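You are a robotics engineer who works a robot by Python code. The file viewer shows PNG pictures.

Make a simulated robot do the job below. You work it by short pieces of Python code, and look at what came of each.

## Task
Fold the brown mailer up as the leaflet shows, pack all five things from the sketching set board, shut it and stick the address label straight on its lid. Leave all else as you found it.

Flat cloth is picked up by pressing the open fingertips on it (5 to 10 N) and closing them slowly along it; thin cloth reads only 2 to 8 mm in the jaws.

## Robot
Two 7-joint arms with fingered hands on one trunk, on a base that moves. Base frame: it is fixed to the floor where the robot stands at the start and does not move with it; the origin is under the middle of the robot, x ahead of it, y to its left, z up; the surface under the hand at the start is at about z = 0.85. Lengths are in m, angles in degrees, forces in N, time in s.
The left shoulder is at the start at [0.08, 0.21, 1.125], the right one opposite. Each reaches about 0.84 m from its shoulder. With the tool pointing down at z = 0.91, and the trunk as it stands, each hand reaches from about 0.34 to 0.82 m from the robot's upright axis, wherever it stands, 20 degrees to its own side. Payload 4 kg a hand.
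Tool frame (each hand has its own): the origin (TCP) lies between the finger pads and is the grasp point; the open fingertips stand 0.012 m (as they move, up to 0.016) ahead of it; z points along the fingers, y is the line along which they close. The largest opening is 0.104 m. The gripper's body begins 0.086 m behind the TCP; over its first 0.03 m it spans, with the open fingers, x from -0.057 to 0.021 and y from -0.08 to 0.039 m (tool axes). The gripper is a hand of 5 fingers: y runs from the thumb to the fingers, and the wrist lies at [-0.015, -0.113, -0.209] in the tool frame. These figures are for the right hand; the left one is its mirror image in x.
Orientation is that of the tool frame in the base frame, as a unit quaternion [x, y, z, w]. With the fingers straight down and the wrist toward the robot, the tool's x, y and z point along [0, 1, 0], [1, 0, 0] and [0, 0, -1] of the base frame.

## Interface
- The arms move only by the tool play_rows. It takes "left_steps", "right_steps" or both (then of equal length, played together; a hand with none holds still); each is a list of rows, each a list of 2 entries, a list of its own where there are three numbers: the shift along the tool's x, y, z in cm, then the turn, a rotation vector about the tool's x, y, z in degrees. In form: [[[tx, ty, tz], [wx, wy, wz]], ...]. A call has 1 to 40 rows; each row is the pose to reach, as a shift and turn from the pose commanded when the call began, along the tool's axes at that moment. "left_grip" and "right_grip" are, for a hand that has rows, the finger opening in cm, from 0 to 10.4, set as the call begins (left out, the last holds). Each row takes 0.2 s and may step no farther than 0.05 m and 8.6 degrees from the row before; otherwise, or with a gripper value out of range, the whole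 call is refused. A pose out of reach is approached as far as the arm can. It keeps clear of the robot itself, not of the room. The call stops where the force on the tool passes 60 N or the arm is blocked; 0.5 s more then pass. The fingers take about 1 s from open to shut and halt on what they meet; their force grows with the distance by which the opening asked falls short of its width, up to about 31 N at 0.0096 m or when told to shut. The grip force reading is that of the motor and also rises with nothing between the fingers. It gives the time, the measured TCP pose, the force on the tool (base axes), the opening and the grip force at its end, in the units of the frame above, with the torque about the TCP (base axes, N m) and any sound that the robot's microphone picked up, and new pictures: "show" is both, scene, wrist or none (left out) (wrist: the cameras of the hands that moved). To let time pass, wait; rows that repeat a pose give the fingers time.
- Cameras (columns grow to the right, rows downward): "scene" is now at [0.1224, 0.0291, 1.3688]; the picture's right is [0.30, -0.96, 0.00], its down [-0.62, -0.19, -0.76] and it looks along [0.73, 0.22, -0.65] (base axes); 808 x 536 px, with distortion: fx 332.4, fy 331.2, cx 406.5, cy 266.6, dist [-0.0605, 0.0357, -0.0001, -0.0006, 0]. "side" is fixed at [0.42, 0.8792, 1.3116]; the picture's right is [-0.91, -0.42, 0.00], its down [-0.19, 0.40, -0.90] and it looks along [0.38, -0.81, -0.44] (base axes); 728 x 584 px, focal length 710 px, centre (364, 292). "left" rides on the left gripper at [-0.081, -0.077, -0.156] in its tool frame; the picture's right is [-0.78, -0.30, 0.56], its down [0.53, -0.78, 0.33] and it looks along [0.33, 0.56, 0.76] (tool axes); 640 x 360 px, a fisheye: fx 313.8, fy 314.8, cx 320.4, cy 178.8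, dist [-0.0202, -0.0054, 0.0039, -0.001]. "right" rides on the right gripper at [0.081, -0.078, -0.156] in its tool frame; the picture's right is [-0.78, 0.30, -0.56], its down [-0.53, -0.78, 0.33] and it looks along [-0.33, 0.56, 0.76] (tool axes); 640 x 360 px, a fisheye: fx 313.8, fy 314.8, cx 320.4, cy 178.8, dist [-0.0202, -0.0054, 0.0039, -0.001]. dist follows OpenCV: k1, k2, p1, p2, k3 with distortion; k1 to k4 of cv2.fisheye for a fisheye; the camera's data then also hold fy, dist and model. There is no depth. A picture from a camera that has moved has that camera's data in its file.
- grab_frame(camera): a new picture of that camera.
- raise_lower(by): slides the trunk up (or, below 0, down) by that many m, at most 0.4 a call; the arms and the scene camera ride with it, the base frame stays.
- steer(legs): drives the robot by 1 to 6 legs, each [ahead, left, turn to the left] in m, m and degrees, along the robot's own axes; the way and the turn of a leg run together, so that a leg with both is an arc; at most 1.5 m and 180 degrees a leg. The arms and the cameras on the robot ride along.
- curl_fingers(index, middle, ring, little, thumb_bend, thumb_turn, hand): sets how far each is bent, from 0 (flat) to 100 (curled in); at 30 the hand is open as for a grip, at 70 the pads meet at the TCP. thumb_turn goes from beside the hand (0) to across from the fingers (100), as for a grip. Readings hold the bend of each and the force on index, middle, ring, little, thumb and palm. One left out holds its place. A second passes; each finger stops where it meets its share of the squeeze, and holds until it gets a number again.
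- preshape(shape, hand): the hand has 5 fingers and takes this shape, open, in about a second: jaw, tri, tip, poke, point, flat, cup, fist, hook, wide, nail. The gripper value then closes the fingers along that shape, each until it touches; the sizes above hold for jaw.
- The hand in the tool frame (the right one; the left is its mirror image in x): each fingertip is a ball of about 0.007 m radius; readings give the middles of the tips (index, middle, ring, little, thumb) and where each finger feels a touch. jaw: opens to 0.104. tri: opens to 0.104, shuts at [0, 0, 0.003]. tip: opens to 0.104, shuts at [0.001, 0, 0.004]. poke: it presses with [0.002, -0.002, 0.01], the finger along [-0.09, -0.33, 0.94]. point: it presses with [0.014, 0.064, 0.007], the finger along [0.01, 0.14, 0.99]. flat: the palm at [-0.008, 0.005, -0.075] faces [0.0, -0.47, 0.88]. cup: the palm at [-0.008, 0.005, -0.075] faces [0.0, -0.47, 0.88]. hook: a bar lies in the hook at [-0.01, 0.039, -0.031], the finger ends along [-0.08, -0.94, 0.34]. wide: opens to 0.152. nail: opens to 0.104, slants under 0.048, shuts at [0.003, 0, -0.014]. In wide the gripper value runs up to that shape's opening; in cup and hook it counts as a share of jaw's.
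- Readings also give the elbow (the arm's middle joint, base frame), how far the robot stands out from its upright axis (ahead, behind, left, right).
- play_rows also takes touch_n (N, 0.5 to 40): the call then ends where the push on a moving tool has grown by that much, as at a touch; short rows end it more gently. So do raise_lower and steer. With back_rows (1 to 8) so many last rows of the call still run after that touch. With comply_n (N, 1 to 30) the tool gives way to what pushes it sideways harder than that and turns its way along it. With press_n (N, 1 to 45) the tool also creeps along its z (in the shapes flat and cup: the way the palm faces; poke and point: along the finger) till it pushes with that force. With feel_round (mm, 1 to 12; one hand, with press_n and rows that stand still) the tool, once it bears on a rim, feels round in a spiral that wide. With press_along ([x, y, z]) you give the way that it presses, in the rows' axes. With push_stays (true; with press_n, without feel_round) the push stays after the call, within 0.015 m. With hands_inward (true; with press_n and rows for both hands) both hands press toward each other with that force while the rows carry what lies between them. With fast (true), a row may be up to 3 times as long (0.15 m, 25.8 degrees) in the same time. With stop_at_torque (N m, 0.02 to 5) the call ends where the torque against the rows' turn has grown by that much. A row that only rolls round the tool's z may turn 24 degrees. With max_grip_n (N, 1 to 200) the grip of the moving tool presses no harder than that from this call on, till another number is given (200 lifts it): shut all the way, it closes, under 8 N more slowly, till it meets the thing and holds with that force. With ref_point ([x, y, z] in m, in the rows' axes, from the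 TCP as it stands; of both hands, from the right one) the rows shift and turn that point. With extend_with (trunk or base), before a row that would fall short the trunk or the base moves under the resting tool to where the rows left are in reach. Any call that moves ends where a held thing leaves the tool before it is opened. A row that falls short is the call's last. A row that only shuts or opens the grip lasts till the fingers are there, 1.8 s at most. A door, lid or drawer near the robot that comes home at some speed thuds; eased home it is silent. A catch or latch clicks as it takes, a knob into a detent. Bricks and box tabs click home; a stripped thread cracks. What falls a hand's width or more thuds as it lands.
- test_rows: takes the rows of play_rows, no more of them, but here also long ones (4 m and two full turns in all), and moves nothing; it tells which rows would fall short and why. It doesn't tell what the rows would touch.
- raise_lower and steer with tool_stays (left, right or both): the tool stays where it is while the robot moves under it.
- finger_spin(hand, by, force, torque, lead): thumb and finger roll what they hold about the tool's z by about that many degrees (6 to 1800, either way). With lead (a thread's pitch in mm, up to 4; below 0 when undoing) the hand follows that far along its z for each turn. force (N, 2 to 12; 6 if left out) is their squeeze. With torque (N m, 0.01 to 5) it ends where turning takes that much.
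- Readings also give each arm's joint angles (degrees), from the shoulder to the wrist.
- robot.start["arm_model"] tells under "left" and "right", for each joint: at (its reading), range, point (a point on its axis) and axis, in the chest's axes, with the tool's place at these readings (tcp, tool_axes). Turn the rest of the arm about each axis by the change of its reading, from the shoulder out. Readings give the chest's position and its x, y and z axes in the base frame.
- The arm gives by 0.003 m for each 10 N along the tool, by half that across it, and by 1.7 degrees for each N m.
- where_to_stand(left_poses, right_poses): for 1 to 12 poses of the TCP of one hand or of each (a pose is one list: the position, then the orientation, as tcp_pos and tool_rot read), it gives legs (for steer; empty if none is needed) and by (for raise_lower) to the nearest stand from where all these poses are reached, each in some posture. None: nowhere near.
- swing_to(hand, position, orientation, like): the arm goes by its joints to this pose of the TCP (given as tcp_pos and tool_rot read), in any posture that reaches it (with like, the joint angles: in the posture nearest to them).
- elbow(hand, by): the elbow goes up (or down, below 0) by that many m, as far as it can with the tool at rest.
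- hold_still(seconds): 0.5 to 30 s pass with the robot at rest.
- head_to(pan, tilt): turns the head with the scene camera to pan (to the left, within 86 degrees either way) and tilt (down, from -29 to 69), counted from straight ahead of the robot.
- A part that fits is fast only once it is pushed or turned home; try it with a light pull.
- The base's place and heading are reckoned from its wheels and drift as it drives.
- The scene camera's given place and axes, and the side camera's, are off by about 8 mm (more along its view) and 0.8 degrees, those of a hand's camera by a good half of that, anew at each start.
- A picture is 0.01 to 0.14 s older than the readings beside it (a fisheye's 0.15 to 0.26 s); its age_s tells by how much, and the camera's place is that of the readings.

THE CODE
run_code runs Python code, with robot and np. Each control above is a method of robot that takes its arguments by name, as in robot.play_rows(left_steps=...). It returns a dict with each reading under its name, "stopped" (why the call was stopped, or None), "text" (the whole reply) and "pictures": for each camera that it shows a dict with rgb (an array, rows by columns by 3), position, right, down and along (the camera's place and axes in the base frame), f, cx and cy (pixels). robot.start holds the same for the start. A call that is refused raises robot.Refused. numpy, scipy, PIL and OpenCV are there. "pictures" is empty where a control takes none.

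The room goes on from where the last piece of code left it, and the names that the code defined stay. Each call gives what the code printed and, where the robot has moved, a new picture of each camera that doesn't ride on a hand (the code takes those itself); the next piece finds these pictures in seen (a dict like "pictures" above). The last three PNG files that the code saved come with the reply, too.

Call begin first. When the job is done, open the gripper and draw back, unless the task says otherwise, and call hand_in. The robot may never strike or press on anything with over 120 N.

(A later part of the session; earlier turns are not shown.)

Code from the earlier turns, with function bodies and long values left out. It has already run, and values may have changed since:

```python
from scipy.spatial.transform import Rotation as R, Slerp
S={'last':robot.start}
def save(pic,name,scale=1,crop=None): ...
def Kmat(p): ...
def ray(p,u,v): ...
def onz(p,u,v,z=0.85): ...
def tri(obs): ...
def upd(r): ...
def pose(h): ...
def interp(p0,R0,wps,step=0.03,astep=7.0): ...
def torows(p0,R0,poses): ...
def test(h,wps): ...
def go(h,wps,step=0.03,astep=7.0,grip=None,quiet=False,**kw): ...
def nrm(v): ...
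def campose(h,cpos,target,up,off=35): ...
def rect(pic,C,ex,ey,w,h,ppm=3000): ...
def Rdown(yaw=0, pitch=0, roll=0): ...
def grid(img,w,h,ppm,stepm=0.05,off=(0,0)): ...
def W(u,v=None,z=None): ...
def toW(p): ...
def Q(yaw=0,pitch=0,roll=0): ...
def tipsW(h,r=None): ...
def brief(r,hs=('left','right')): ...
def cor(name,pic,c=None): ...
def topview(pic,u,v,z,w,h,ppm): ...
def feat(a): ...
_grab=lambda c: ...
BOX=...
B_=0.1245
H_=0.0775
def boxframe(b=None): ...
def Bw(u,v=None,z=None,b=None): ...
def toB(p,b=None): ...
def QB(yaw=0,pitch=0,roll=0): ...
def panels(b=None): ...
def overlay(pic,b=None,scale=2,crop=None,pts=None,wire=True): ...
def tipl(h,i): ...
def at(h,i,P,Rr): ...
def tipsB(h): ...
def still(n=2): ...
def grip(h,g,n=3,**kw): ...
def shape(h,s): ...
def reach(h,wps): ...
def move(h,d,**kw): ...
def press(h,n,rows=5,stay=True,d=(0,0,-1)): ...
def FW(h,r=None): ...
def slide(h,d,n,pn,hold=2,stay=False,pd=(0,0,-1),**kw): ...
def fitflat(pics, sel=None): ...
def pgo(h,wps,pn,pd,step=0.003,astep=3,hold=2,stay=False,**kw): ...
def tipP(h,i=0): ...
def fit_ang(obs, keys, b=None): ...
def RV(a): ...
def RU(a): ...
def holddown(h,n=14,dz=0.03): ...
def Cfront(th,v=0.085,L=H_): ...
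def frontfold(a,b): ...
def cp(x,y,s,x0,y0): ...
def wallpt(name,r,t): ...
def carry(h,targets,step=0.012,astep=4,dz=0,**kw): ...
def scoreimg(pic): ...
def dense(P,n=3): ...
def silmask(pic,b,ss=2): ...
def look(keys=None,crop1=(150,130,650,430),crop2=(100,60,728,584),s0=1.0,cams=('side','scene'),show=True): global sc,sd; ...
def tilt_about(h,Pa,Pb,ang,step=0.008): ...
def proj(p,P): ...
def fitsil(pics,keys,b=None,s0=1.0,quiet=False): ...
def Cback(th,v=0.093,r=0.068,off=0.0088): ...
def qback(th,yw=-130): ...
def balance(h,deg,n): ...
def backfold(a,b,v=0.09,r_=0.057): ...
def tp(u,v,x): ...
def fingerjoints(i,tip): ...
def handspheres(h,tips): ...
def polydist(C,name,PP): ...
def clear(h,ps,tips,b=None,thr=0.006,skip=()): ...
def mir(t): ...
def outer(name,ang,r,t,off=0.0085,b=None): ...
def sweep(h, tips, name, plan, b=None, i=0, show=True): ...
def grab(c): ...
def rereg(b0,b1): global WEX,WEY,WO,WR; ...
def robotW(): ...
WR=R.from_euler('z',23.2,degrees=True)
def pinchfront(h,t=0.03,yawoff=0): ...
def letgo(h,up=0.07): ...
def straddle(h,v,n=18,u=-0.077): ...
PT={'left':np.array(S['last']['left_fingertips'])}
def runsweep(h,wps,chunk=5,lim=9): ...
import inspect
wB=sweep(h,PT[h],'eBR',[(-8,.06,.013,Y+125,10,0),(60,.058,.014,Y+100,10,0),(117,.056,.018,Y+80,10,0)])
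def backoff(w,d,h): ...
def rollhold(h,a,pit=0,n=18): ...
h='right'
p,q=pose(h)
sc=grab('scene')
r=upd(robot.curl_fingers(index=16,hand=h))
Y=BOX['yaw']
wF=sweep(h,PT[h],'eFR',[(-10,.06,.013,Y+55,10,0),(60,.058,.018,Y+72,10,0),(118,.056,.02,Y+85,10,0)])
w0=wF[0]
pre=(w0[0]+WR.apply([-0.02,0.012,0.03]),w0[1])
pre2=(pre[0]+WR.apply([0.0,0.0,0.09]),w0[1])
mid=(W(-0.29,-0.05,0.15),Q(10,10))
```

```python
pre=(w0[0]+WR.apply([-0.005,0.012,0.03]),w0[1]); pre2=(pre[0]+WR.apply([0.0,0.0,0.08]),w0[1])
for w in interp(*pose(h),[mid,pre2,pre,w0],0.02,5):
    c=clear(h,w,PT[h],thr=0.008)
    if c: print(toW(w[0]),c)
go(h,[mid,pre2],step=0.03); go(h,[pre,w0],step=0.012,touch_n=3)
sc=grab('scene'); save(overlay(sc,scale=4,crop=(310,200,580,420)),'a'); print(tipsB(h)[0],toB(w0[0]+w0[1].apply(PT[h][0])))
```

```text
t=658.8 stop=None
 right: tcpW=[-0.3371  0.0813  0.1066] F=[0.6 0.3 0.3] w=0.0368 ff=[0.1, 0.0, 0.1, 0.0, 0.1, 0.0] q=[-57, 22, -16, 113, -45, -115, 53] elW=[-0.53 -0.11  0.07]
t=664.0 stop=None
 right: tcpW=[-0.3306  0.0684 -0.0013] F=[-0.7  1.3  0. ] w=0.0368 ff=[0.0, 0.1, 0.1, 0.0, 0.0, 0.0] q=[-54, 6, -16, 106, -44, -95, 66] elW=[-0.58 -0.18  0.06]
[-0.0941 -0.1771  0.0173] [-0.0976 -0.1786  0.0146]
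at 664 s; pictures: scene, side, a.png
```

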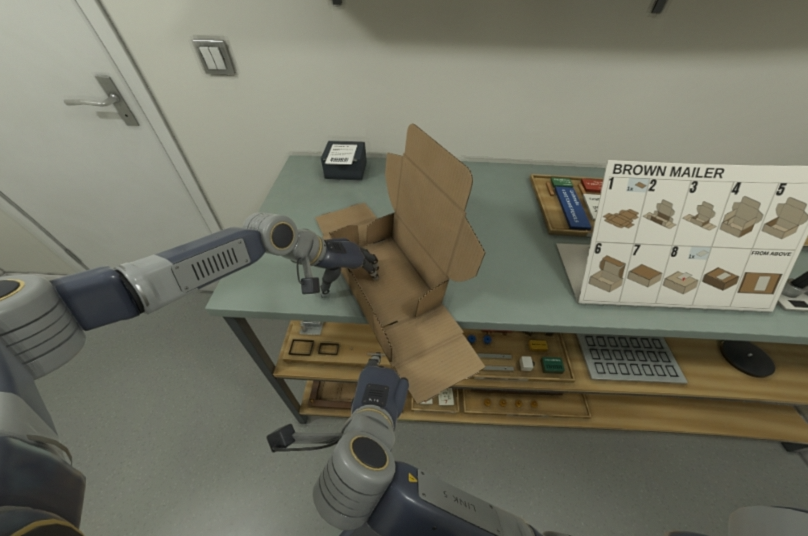

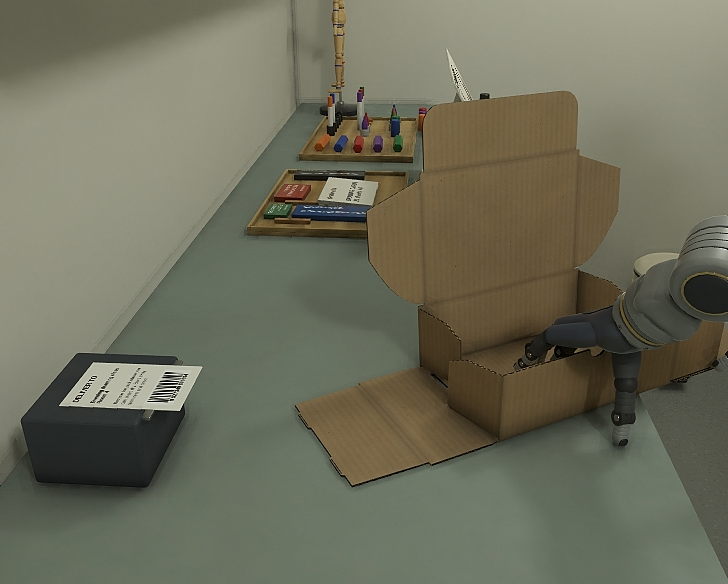

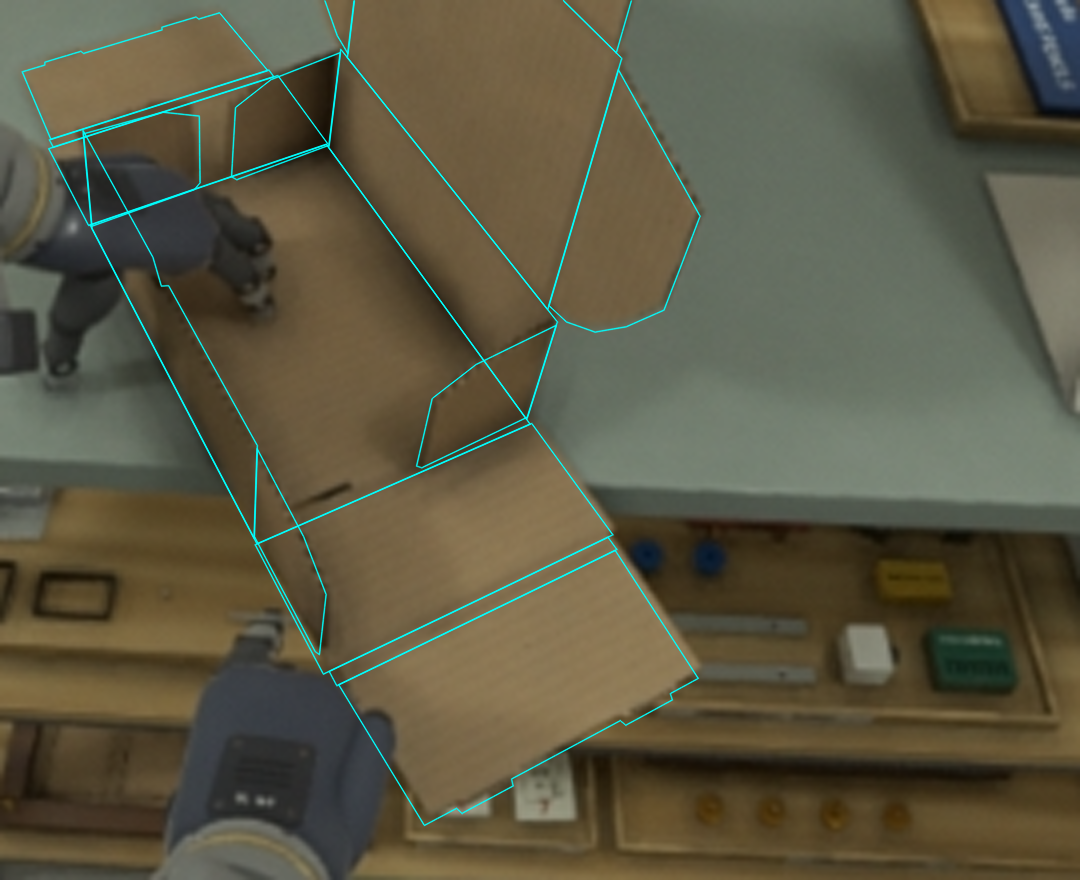

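```python
ok=runsweep(h,wF[1:],chunk=3,lim=5)
print(S['last']['right_bend']); brief(S['last'])
sc=grab('scene'); save(overlay(sc,b={**BOX,'eFR':118},scale=4,crop=(310,200,580,420)),'a')
```

```text
3 / 19 [-0.07   -0.1766  0.0196] [-0.43  0.85  0.02] [0.9, 0.1, 0.1, 0.0, 0.1, 0.0]  []
6 / 19 [-0.0507 -0.1729  0.0202] [-1.02  0.25  0.04] [0.9, 0.0, 0.0, 0.0, 0.0, 0.1]  []
9 / 19 [-0.0282 -0.1589  0.0217] [-1.14  0.08 -0.05] [0.6, 0.1, 0.0, 0.1, 0.0, 0.0]  []
12 / 19 [-0.0141 -0.15    0.0246] [-0.5  -0.65  0.18] [0.5, 0.0, 0.0, 0.0, 0.1, 0.0]  []
15 / 19 [-0.0077 -0.1269  0.0243] [-0.57 -0.29 -0.04] [0.5, 0.0, 0.0, 0.0, 0.0, 0.2]  []
18 / 19 [-0.0092 -0.1067  0.0237] [-0.55 -0.82 -0.21] [0.6, 0.0, 0.0, 0.0, 0.0, 0.0]  []
19 / 19 [-0.0135 -0.0989  0.0248] [-0.37 -0.42 -0.15] [0.6, 0.0, 0.1, 0.0, 0.1, 0.0]  []
[16.0, 100.0, 100.0, 100.0, 98.0, 87.0]
t=682.3 stop=None
 left: tcpW=[-0.078   0.1351  0.0125] F=[-3.7  2.7 19.3] w=0.0937 ff=[0.1, 19.1, 0.0, 0.1, 0.0, 0.0] q=[39, 75, -100, 71, 97, -40, -39] elW=[-0.36  0.42  0.29]
 right: tcpW=[-0.221   0.0048 -0.0012] F=[-0.1 -0.6  0.4] w=0.0403 ff=[0.6, 0.0, 0.1, 0.0, 0.1, 0.0] q=[-34, 2, 6, 109, -4, -64, 5] elW=[-0.59 -0.19  0.06]
at 683 s; pictures: scene, side, a.png
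```

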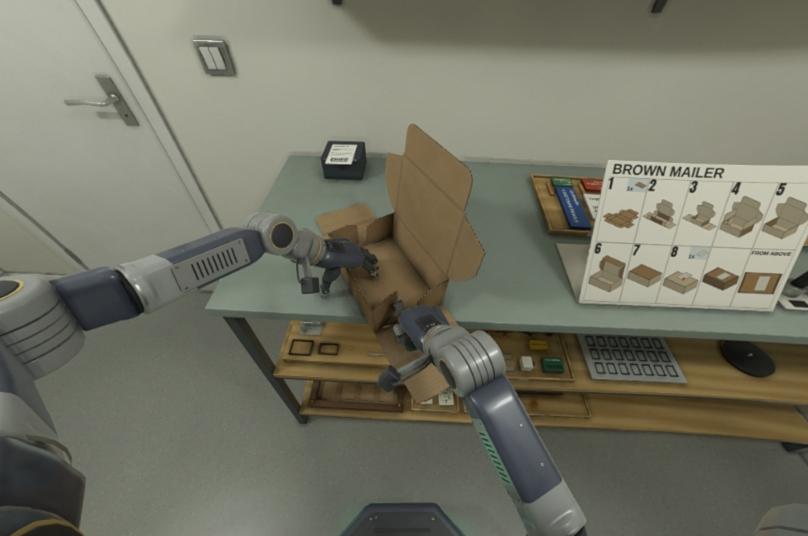

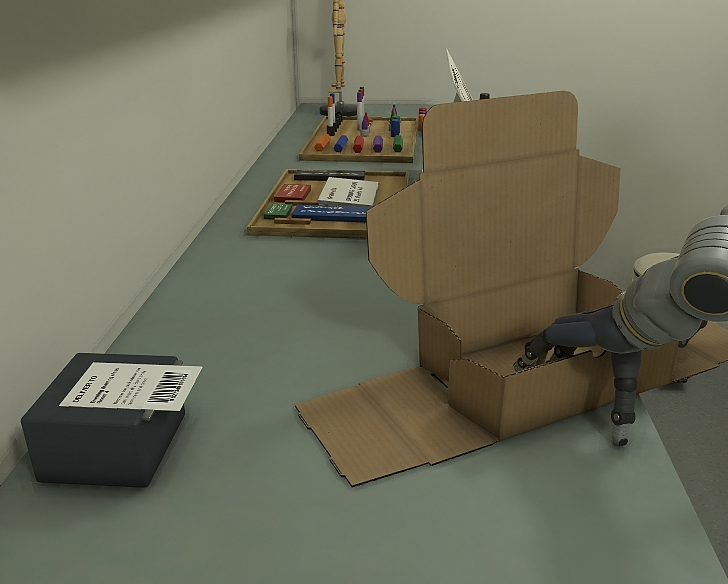

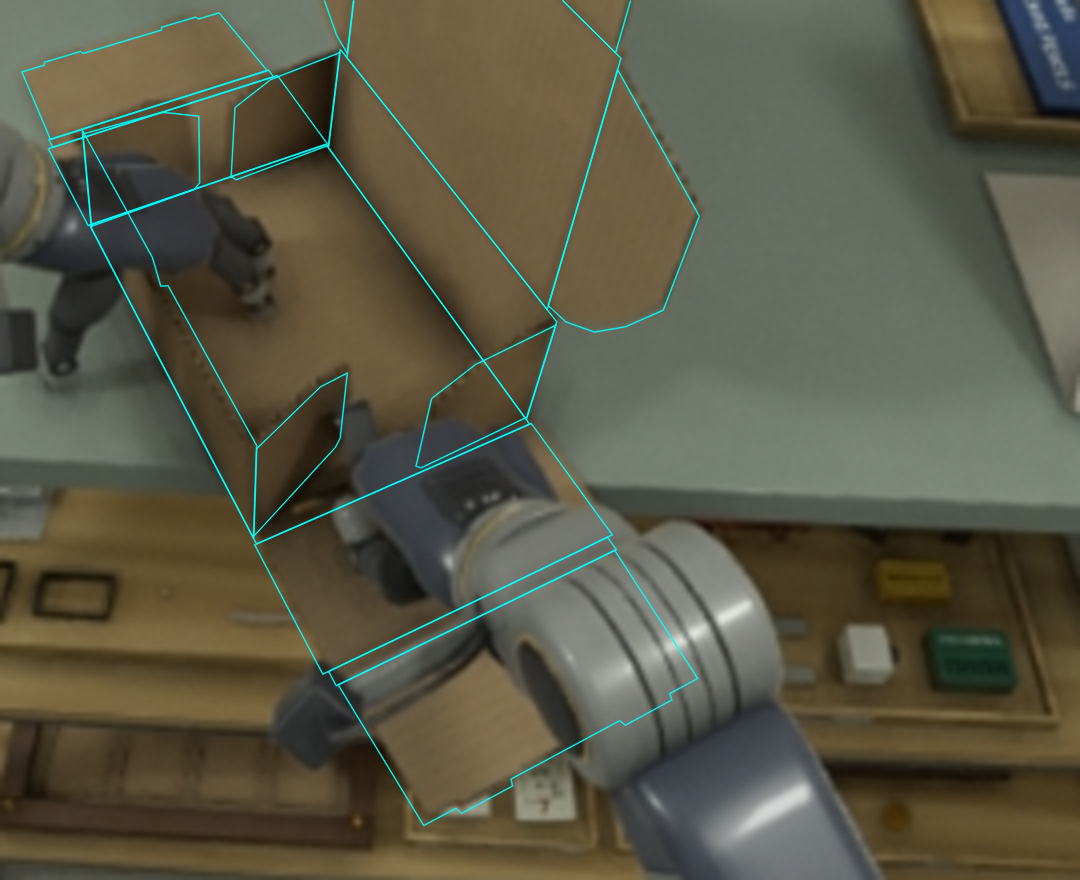

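```python
print(S['last']['right_fingertips'][0])
go(h,[wF[-3],wF[-6],wF[-8]],step=0.012); move(h,[-0.02,-0.01,0.06],quiet=True); move(h,[-0.03,-0.14,0.03])
print(S['last']['right_fingertips'],S['last']['right_bend'])
sc=grab('scene'); save(overlay(sc,b={**BOX,'eFR':87,'front':91},scale=4,crop=(310,200,580,420)),'a'); save(sc,'b',4,(310,200,580,420))
save(grab('left'),'c',2)
```

```text
[-0.0044, 0.0787, -0.0142]
t=686.2 stop=None
 right: tcpW=[-0.2685 -0.0055 -0.0039] F=[ 0.1 -0.2  0.1] w=0.0407 ff=[0.0, 0.0, 0.2, 0.0, 0.0, 0.0] q=[-39, -7, 0, 116, -22, -67, 28] elW=[-0.63 -0.22  0.06]
t=689.0 stop=None
 right: tcpW=[-0.3204 -0.1532  0.0861] F=[-0.3  0.5 -0.5] w=0.0407 ff=[0.0, 0.0, 0.1, 0.1, 0.0, 0.0] q=[-25, -19, 24, 143, 13, -79, -4] elW=[-0.69 -0.23  0.08]
[[-0.0051, 0.0797, -0.0169], [-0.0093, -0.007, -0.0565], [-0.0251, -0.0094, -0.0626], [-0.0366, -0.0098, -0.0665], [0.019, 0.0297, -0.0265]] [16.0, 100.0, 100.0, 100.0, 98.0, 87.0]
at 690 s; pictures: scene, side, a.png, b.png, c.png
```

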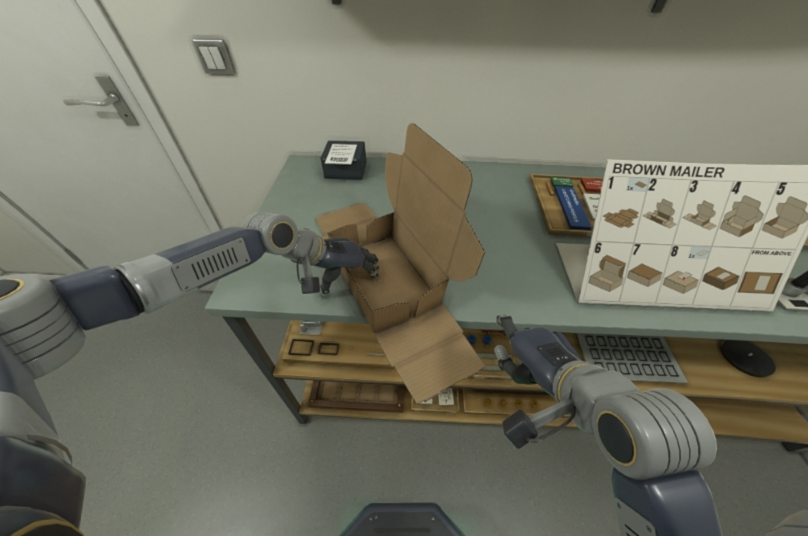

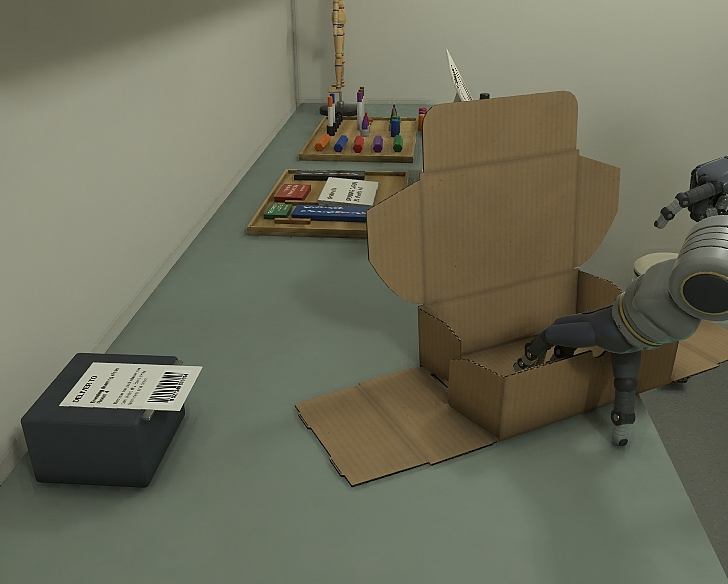

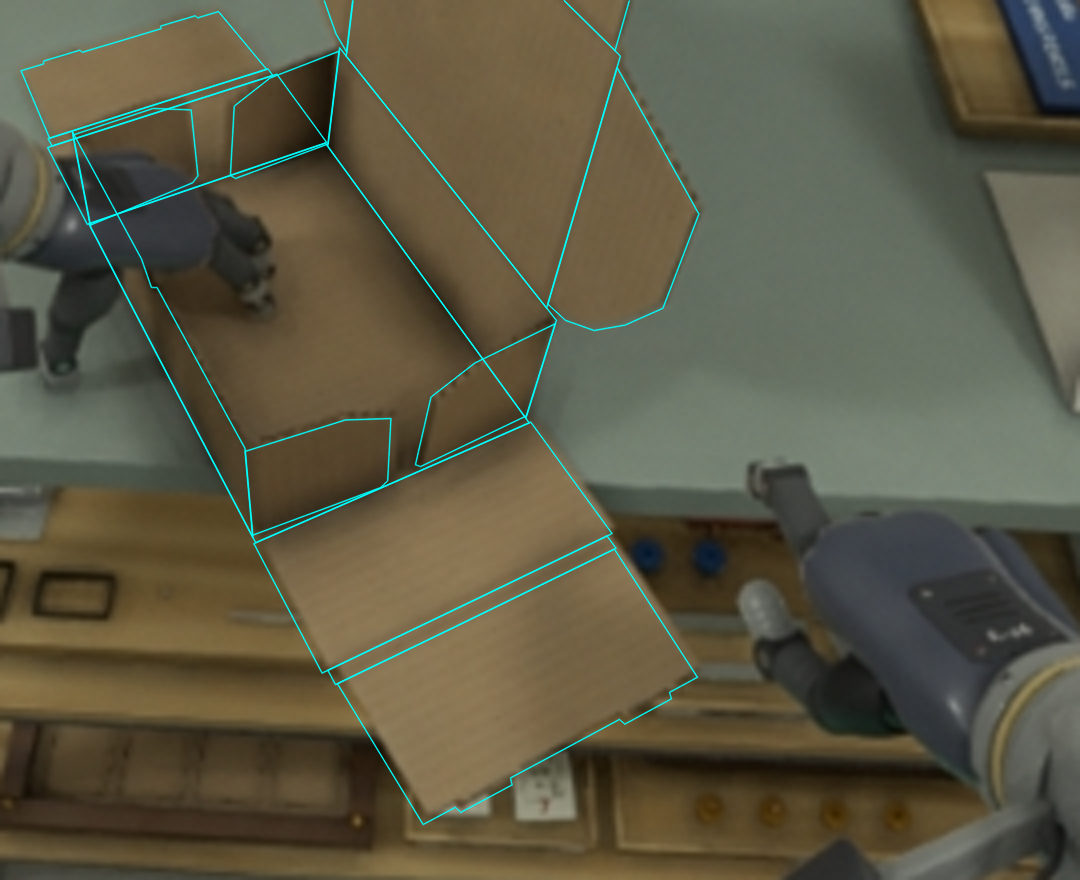

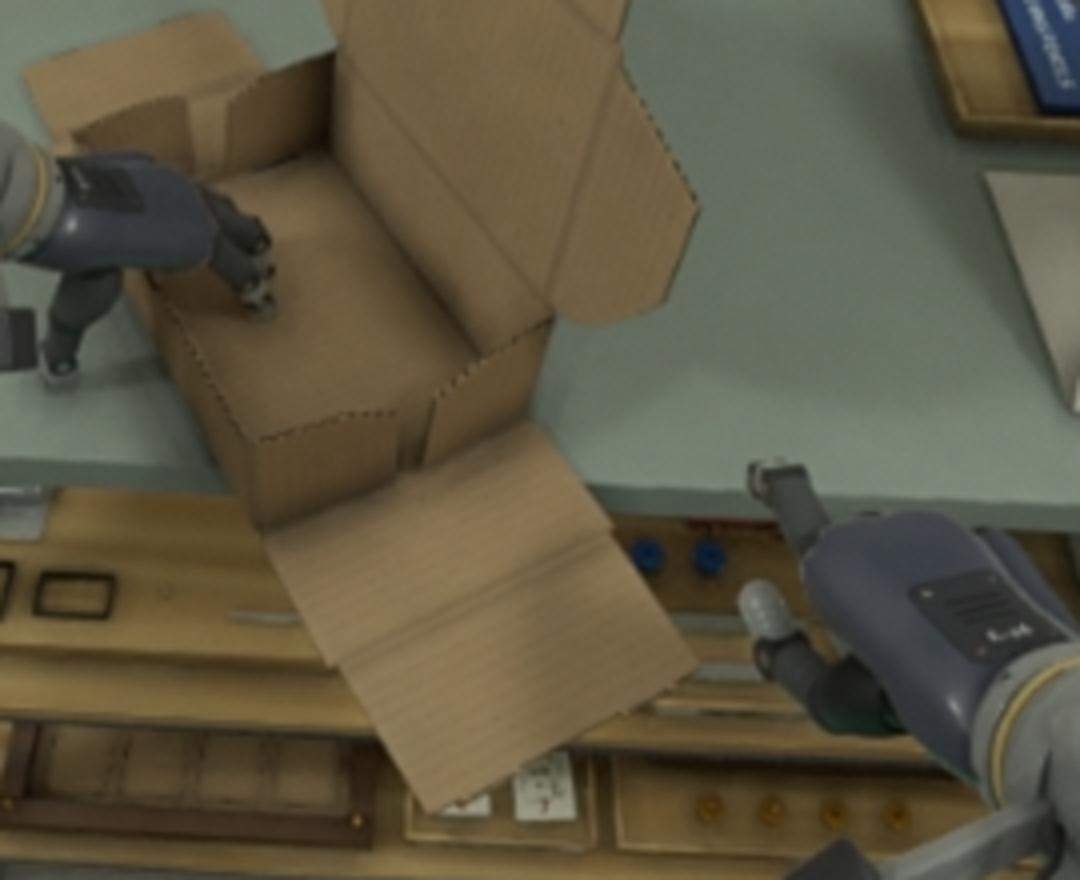

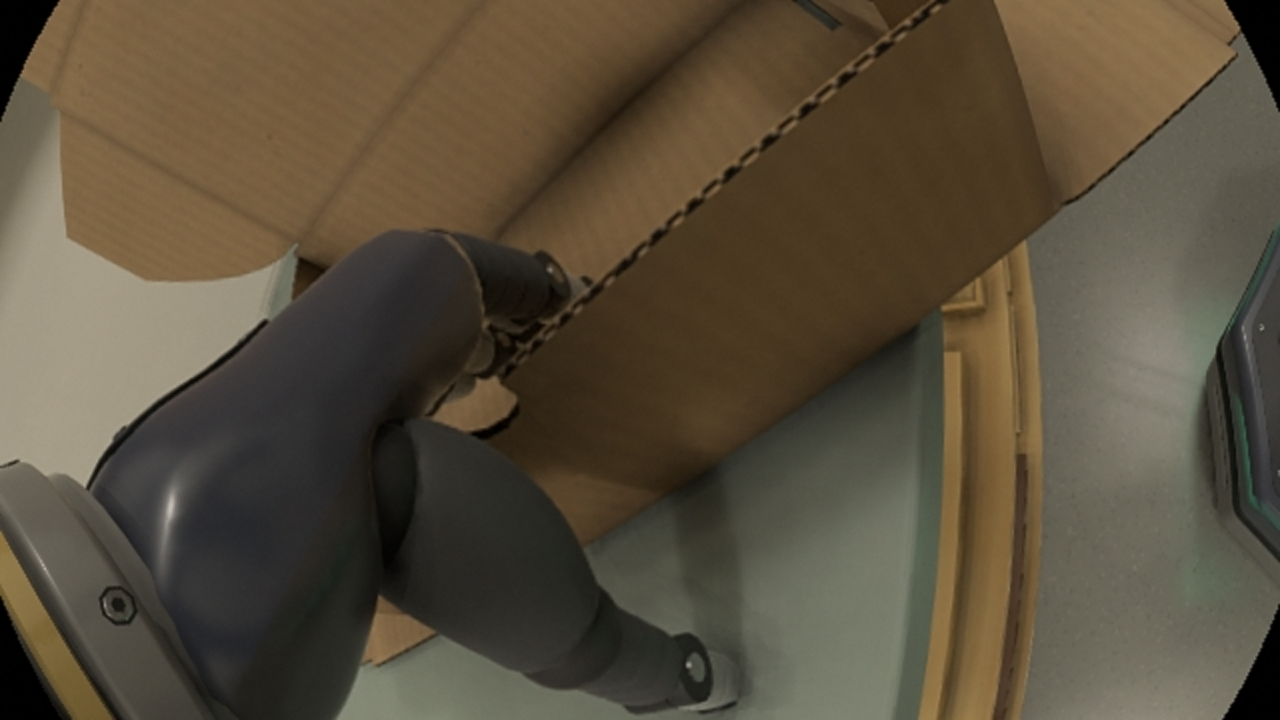

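```python
BOX.update(eFR=88,front=91)
look(['u','v','yaw','back','sR'],crop1=(310,200,580,420),crop2=(150,40,728,480),s0=0.5)
shape('right','jaw'); r=grip('right',10.4,n=3,max_grip_n=200)
JT={}
for g in (10.4,9,7,5,3,1.5,0.5):
    r=grip('right',g,n=4); JT[g]=np.array(r['right_fingertips']); print(g,r['right_grip_width'],JT[g][[0,1,2,4]].tolist())
grip('right',10.4,n=4)
print([ (j['range']) for j in robot.start['arm_model']['right']['joints']] if 'joints' in robot.start['arm_model']['right'] else robot.start['arm_model']['right'].keys())
```

```text
sil {'u': -0.0545, 'v': 0.061, 'yaw': -63.0, 'back': 82.9, 'sR': -0.8}
10.4 0.0988 [[0.0059, 0.0598, 0.0028], [-0.0109, 0.0593, 0.0045], [-0.0285, 0.0598, 0.0005], [-0.0002, -0.0593, 0.002]]
9 0.0875 [[0.0054, 0.0521, 0.0042], [-0.0107, 0.0519, 0.0042], [-0.0276, 0.0524, -0.0002], [0.0, -0.052, 0.0029]]
7 0.0693 [[0.0062, 0.0421, 0.0041], [-0.0106, 0.0416, 0.0033], [-0.0264, 0.0429, -0.0002], [0.0004, -0.0434, 0.0035]]
5 0.0498 [[0.0049, 0.031, 0.004], [-0.0113, 0.0322, 0.004], [-0.0271, 0.0324, -0.0004], [-0.0002, -0.0327, 0.0038]]
3 0.0298 [[0.0065, 0.0226, 0.0042], [-0.0112, 0.0216, 0.004], [-0.0277, 0.0223, 0.0001], [-0.0003, -0.0232, 0.0033]]
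1.5 0.0135 [[0.0055, 0.0151, 0.0043], [-0.0104, 0.0135, 0.0041], [-0.0277, 0.0154, 0.0], [0.0007, -0.016, 0.0026]]
0.5 0.0035 [[0.0056, 0.0093, 0.0038], [-0.0116, 0.0093, 0.0031], [-0.0274, 0.01, 0.0007], [0.0002, -0.0104, 0.0028]]
dict_keys(['at', 'range', 'point', 'axis', 'slides', 'tcp', 'tool_axes'])
at 710 s; pictures: scene, side, a.png, b.png
```

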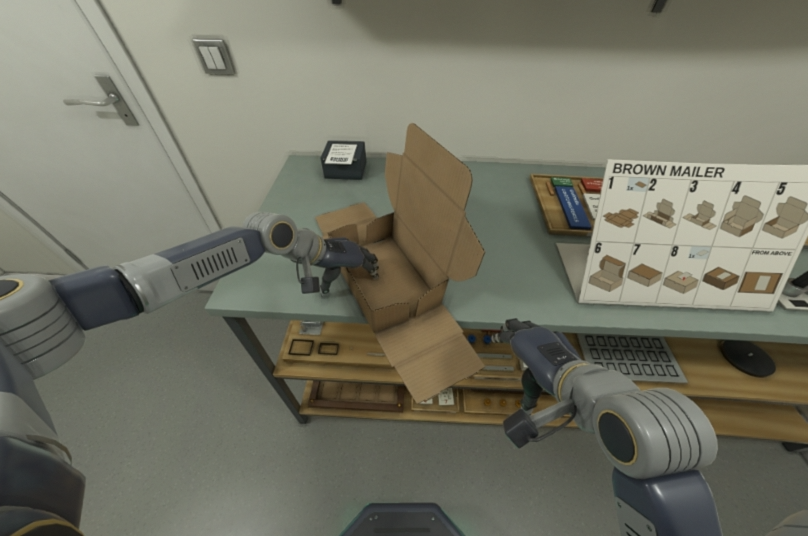

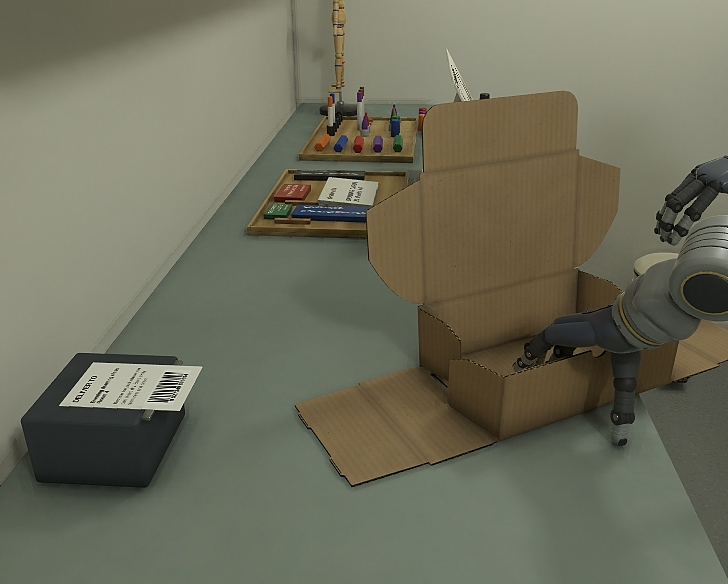

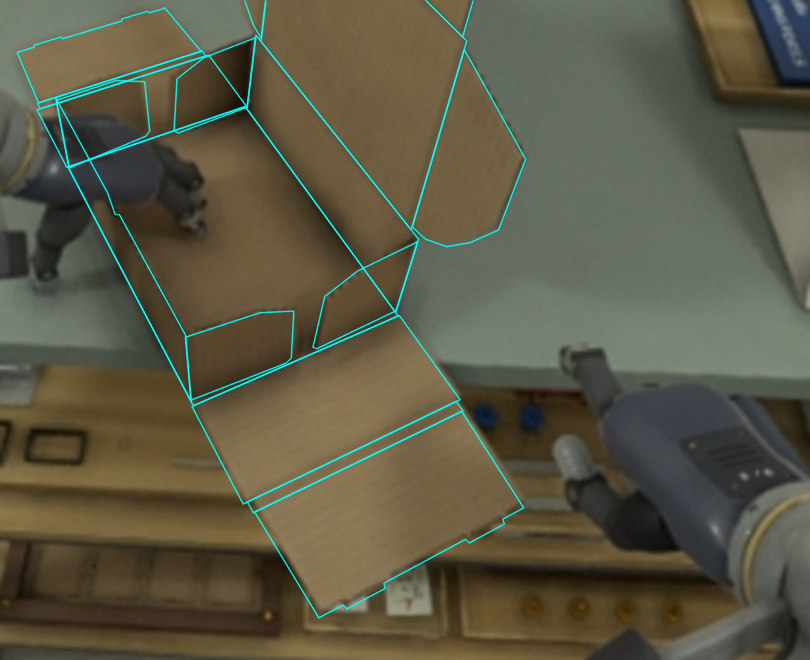

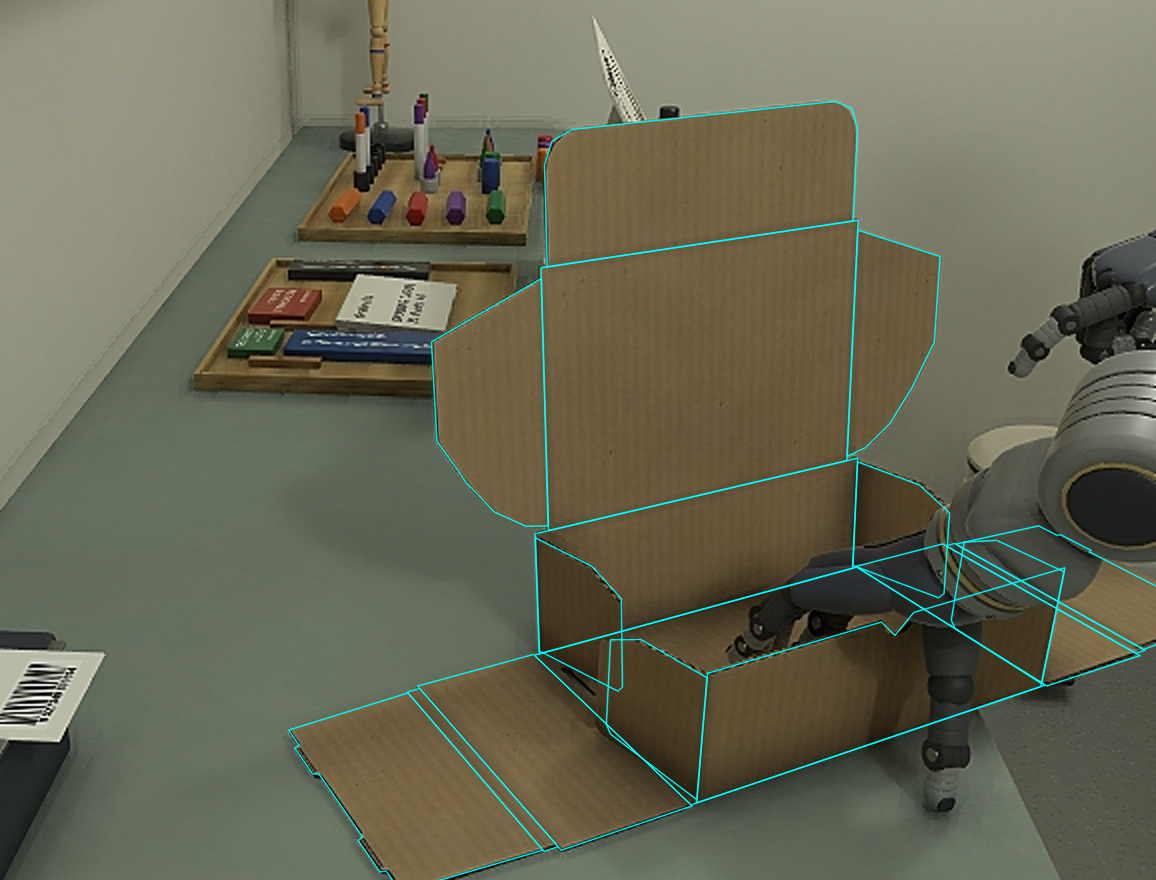

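```python
def jawtips(h,g):
    m=np.array([1 if h=='right' else -1,1,1]); yf=0.0066+0.0051*g; yt=-(0.0075+0.005*g)
    return np.array([[0.0057,yf,0.004],[-0.011,yf,0.004],[-0.0275,yf+0.0005,0.0],[-0.0425,yf,-0.012-0.0007*g],[0,yt,0.003]])*m
def sidept(s,d,z,u=0.0):
    sg=1 if s=='L' else -1; return Bw(u,sg*(B_-d),z)
def sideq(s,pitch,dy=0): return QB((-90 if s=='L' else 90)+dy,pitch)
def liftpose(h,s,ang,L,pitch,g,u=-0.003):
    a=np.radians(ang); d=-L*np.cos(a)-0.0085*np.sin(a); z=0.0015+L*np.sin(a)-0.0085*np.cos(a)
    T=jawtips(h,g); return at(h,[0,T[1,1],T[1,2]],sidept(s,d,z,u),sideq(s,pitch))
def rollgeom(th,r,zt,gap=0):
    t=np.radians(th/2); a=np.radians(th)
    hx=0.008*np.sin(t); hz=0.0015+H_+0.008*np.cos(t)
    f=np.array([hx+r*np.sin(a)-0.0085*np.cos(a),hz+r*np.cos(a)+0.0085*np.sin(a)]); tb=np.array([-0.009-gap,zt])
    D=np.linalg.norm(f-tb); pitch=np.degrees(np.arctan2(f[1]-tb[1],f[0]-tb[0])); g=(D-0.0141)/0.0101
    return f,tb,pitch,g
def rollpose(h,s,th,r,zt,gap=0,u=-0.003):
    f,tb,pitch,g=rollgeom(th,r,zt,gap); T=jawtips(h,g)
    return at(h,[0,T[4,1],0.0035],sidept(s,tb[0],tb[1],u),sideq(s,pitch)),g,pitch
h='right'; s='R'
A=[]
for ang in np.arange(-12,85,8.0):
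    pit=np.interp(ang,[0,40,84],[100,92,84]); w=liftpose(h,s,ang,0.135,pit,8.0); A.append(w)
    c=clear(h,w,jawtips(h,8),{**BOX,'sR':max(0,ang-8),'tR':8*(ang>0),'iR':8*(ang>0)},thr=0.008); print(ang,round(pit),toW(w[0]),c)
Bp=[]
for th in range(10,181,10):
    w,g,pit=rollpose(h,s,th,0.05,np.interp(th,[0,120,180],[0.042,0.036,0.032]),gap=np.interp(th,[0,60],[0.012,0])); Bp.append(w)
    c=clear(h,w,jawtips(h,g),{**BOX,'sR':90,'tR':th/2,'iR':th/2},thr=0.004,skip=[('iR','index3'),('iR','middle3'),('iR','ring3'),('sR','thumb3')]); print(th,round(g,1),round(pit),c)
pre=(A[0][0]+WR.apply([0.0,-0.16,0.0]),A[0][1]); pre2=(pre[0]+WR.apply([0,0,0.12]),sideq(s,60))
print(toW(pre[0]),reach(h,[pre2,pre]+A+Bp[1::2]))
print(robot.start['arm_model']['right']['range'])
```

```text
-12.0 100 [-0.2791 -0.05   -0.0808] []
-4.0 100 [-0.2824 -0.0518 -0.0623] ['iR/middle2:4']
4.0 99 [-0.2841 -0.0526 -0.0435] ['iR/middle3:4']
12.0 98 [-0.284  -0.0526 -0.0248] ['iR/middle3:-5']
20.0 96 [-0.2815 -0.0513 -0.0064] ['iR/middle3:-5']
28.0 94 [-0.2769 -0.0489  0.0113] ['iR/middle3:-5']
36.0 93 [-0.2701 -0.0455  0.0279] ['iR/index3:-5']
44.0 91 [-0.2612 -0.041   0.0432] ['iR/middle3:-5']
52.0 90 [-0.2505 -0.0355  0.0568] ['iR/middle3:-5']
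60.0 88 [-0.2383 -0.0293  0.0684] ['iR/middle3:-4']
68.0 87 [-0.2247 -0.0224  0.0779] ['iR/middle3:-4']
76.0 85 [-0.2101 -0.0149  0.085 ] ['iR/index3:-4']
84.0 84 [-0.1949 -0.0071  0.0896] ['iR/middle3:-4']
10 8.3 78 []
20 8.5 74 []
30 8.5 70 []
40 8.4 65 []
50 8.3 61 ['eFR/thumb3:4']
60 8.0 57 ['eFR/thumb3:2']
70 7.7 51 ['eFR/thumb3:2']
80 7.4 46 ['eFR/thumb3:2']
90 7.1 41 ['eFR/thumb3:2']
100 6.6 35 ['eFR/thumb3:1']
110 6.1 30 ['eFR/thumb3:1']
120 5.5 25 ['eFR/thumb3:1']
130 4.9 20 ['eFR/thumb3:1']
140 4.2 14 ['eFR/thumb3:1']
150 3.5 9 ['eFR/thumb3:1']
160 2.8 4 ['eFR/thumb3:1']
170 2.0 -1 ['eFR/thumb3:1', 'iR/little3:4']
180 1.1 -7 ['eFR/thumb3:1', 'sR/thumb2:4', 'iR/little3:2']
right hand would fall short: row 2, 3, 5 (row 2: joint 6 at its end (1 is at the shoulder); short by 0.022 m and 8.0 degrees; another posture of the arm reaches the last pose; with extend_with the robot looks for a place from which the rows are in reach)
[-0.2791 -0.21   -0.0808] False
[[-107.0, 107.0], [-66.0, 124.0], [-147.0, 147.0], [2.0, 147.0], [-164.0, 164.0], [-115.0, 115.0], [-172.0, 172.0]]
at 712 s; pictures: scene, side
```

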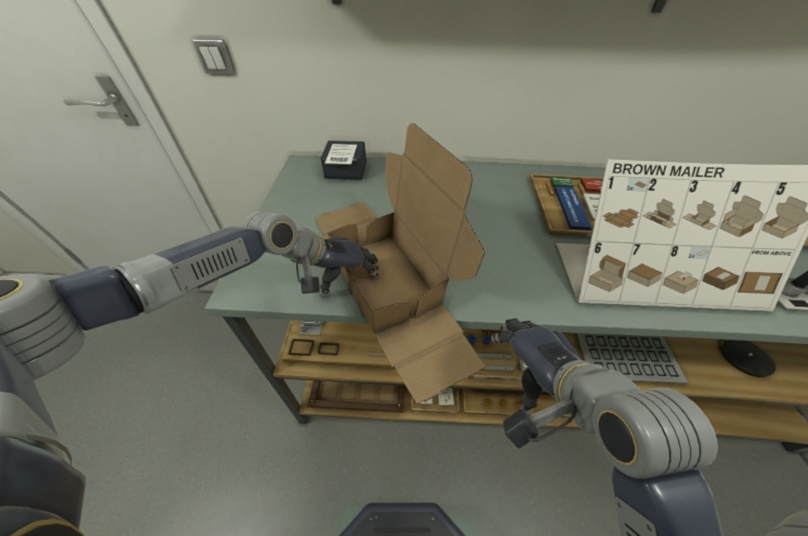

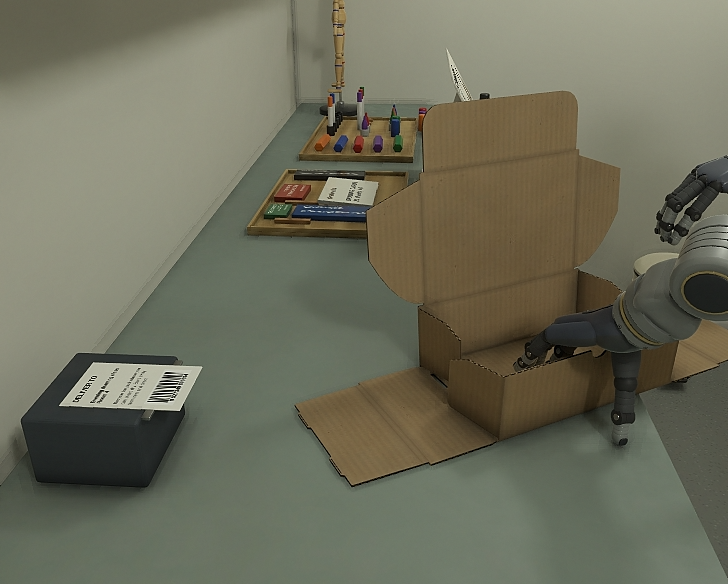

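```python
def mkA(h,s,p0=85):
    A=[]
    for ang in np.arange(-12,85,8.0):
        pit=np.interp(ang,[0,40,84],[p0,88,82]); A.append(liftpose(h,s,ang,0.135,pit,8.0))
    return A
for p0 in (88,84,80):
    A=mkA(h,s,p0)
    pre=(A[0][0]+WR.apply([0.02,-0.15,0.0]),A[0][1]); pre2=(pre[0]+WR.apply([0,0,0.12]),sideq(s,55))
    print(p0,reach(h,[pre2,pre]+A+Bp[1::2]))
    for w in interp(*pose(h),[pre2,pre,A[0],A[1]],0.02,5):
        c=clear(h,w,jawtips(h,8),thr=0.008)
        if c: print(toW(w[0]),c)
```

```text
88 True
[-0.2913 -0.0563 -0.0621] ['iR/middle2:-2']
84 True
[-0.2942 -0.0578 -0.0616] ['iR/middle2:-3']
80 True
[-0.2971 -0.0592 -0.0609] ['iR/middle2:-5']
at 715 s; pictures: scene, side
```

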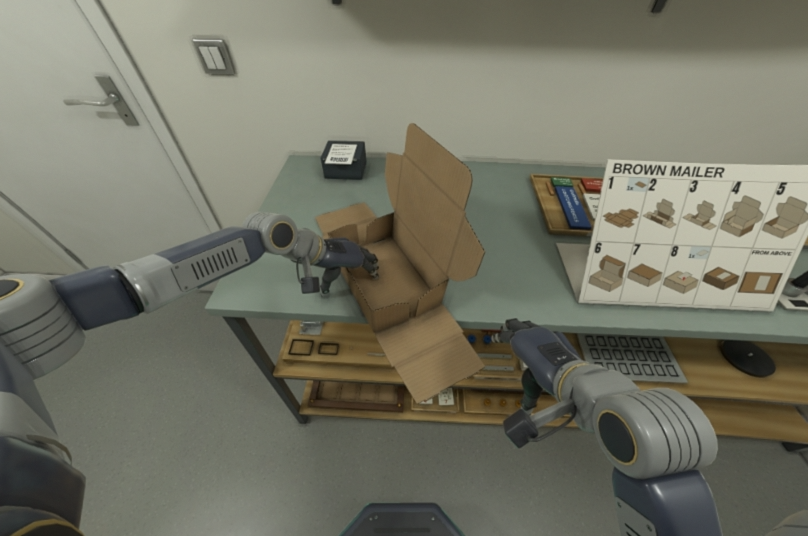

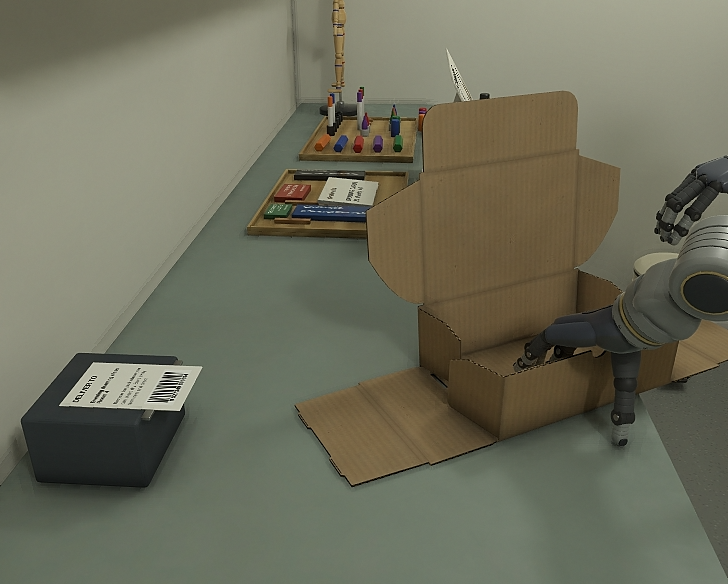

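```python
A=mkA(h,s,88)
pre=(A[0][0]+WR.apply([0.02,-0.15,0.0]),A[0][1]); pre2=(pre[0]+WR.apply([0,0,0.12]),sideq(s,55))
go(h,[pre2,pre],step=0.03,grip=8.0); go(h,[A[0]],step=0.02)
def step(h,wps,g=None,st=0.008,**kw):
    r=go(h,wps,step=st,astep=4,quiet=True,grip=g,**kw); stp=r['stopped']; snd=[l for l in r['text'].split('\n') if any(w in l.lower() for w in('sound','heard','click','microphone'))]
    r=upd(robot.play_rows(**{h+'_steps':still(2)})); snd+=[l for l in r['text'].split('\n') if any(w in l.lower() for w in('sound','heard','click','microphone'))]
    o='left' if h=='right' else 'right'; RB=R.from_euler('z',-BOX['yaw'],degrees=True); T=tipsB(h)
    print('mid',T[1],'th',T[4],'FB',np.round(RB.apply(FW(h)),1),r[h+'_finger forces'],'w',r[h+'_grip_width'],'| oth',np.round(RB.apply(FW(o)),1),stp or '',snd or '')
    return r
for k in (1,3,5): step(h,A[k:k+2])
look(None,crop1=(310,200,580,420),crop2=(150,40,728,480))
```

```text
t=720.1 stop=None
 right: tcpW=[-0.265  -0.2058 -0.0807] F=[-0.5  0.3  0.3] w=0.0795 ff=[0.0, 0.0, 0.0, 0.0, 0.0, 0.1] q=[7, 10, 62, 24, 99, -116, -147] elW=[-0.54 -0.18  0.06]
t=722.9 stop=None
 right: tcpW=[-0.2901 -0.0542 -0.0789] F=[-0.   0.4  1. ] w=0.0795 ff=[0.0, 0.0, 0.1, 0.0, 0.0, 0.0] q=[-5, -7, -5, 38, 165, -95, -171] elW=[-0.64 -0.19  0.06]
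mid [ 0.009  -0.258   0.0003] th [-0.0025 -0.2622 -0.0953] FB [ 0.2 -0.2  0.2] [0.0, 0.3, 0.0, 0.1, 0.0, 0.0] w 0.0794 | oth [-2.7 -1.8 18.2]  
mid [ 0.0069 -0.2574  0.0407] th [-0.0043 -0.2602 -0.054 ] FB [-0.3 -0.1 -0.7] [0.0, 0.7, 0.0, 0.0, 0.1, 0.1] w 0.0791 | oth [-2.3 -1.5 18.1]  
mid [ 0.0089 -0.238   0.0729] th [-0.0027 -0.243  -0.0218] FB [ 0.  -0.6 -0.7] [0.7, 0.4, 0.1, 0.0, 0.0, 0.0] w 0.0792 | oth [-2.4 -1.7 18.3]
at 731 s; pictures: scene, side, a.png, b.png
```

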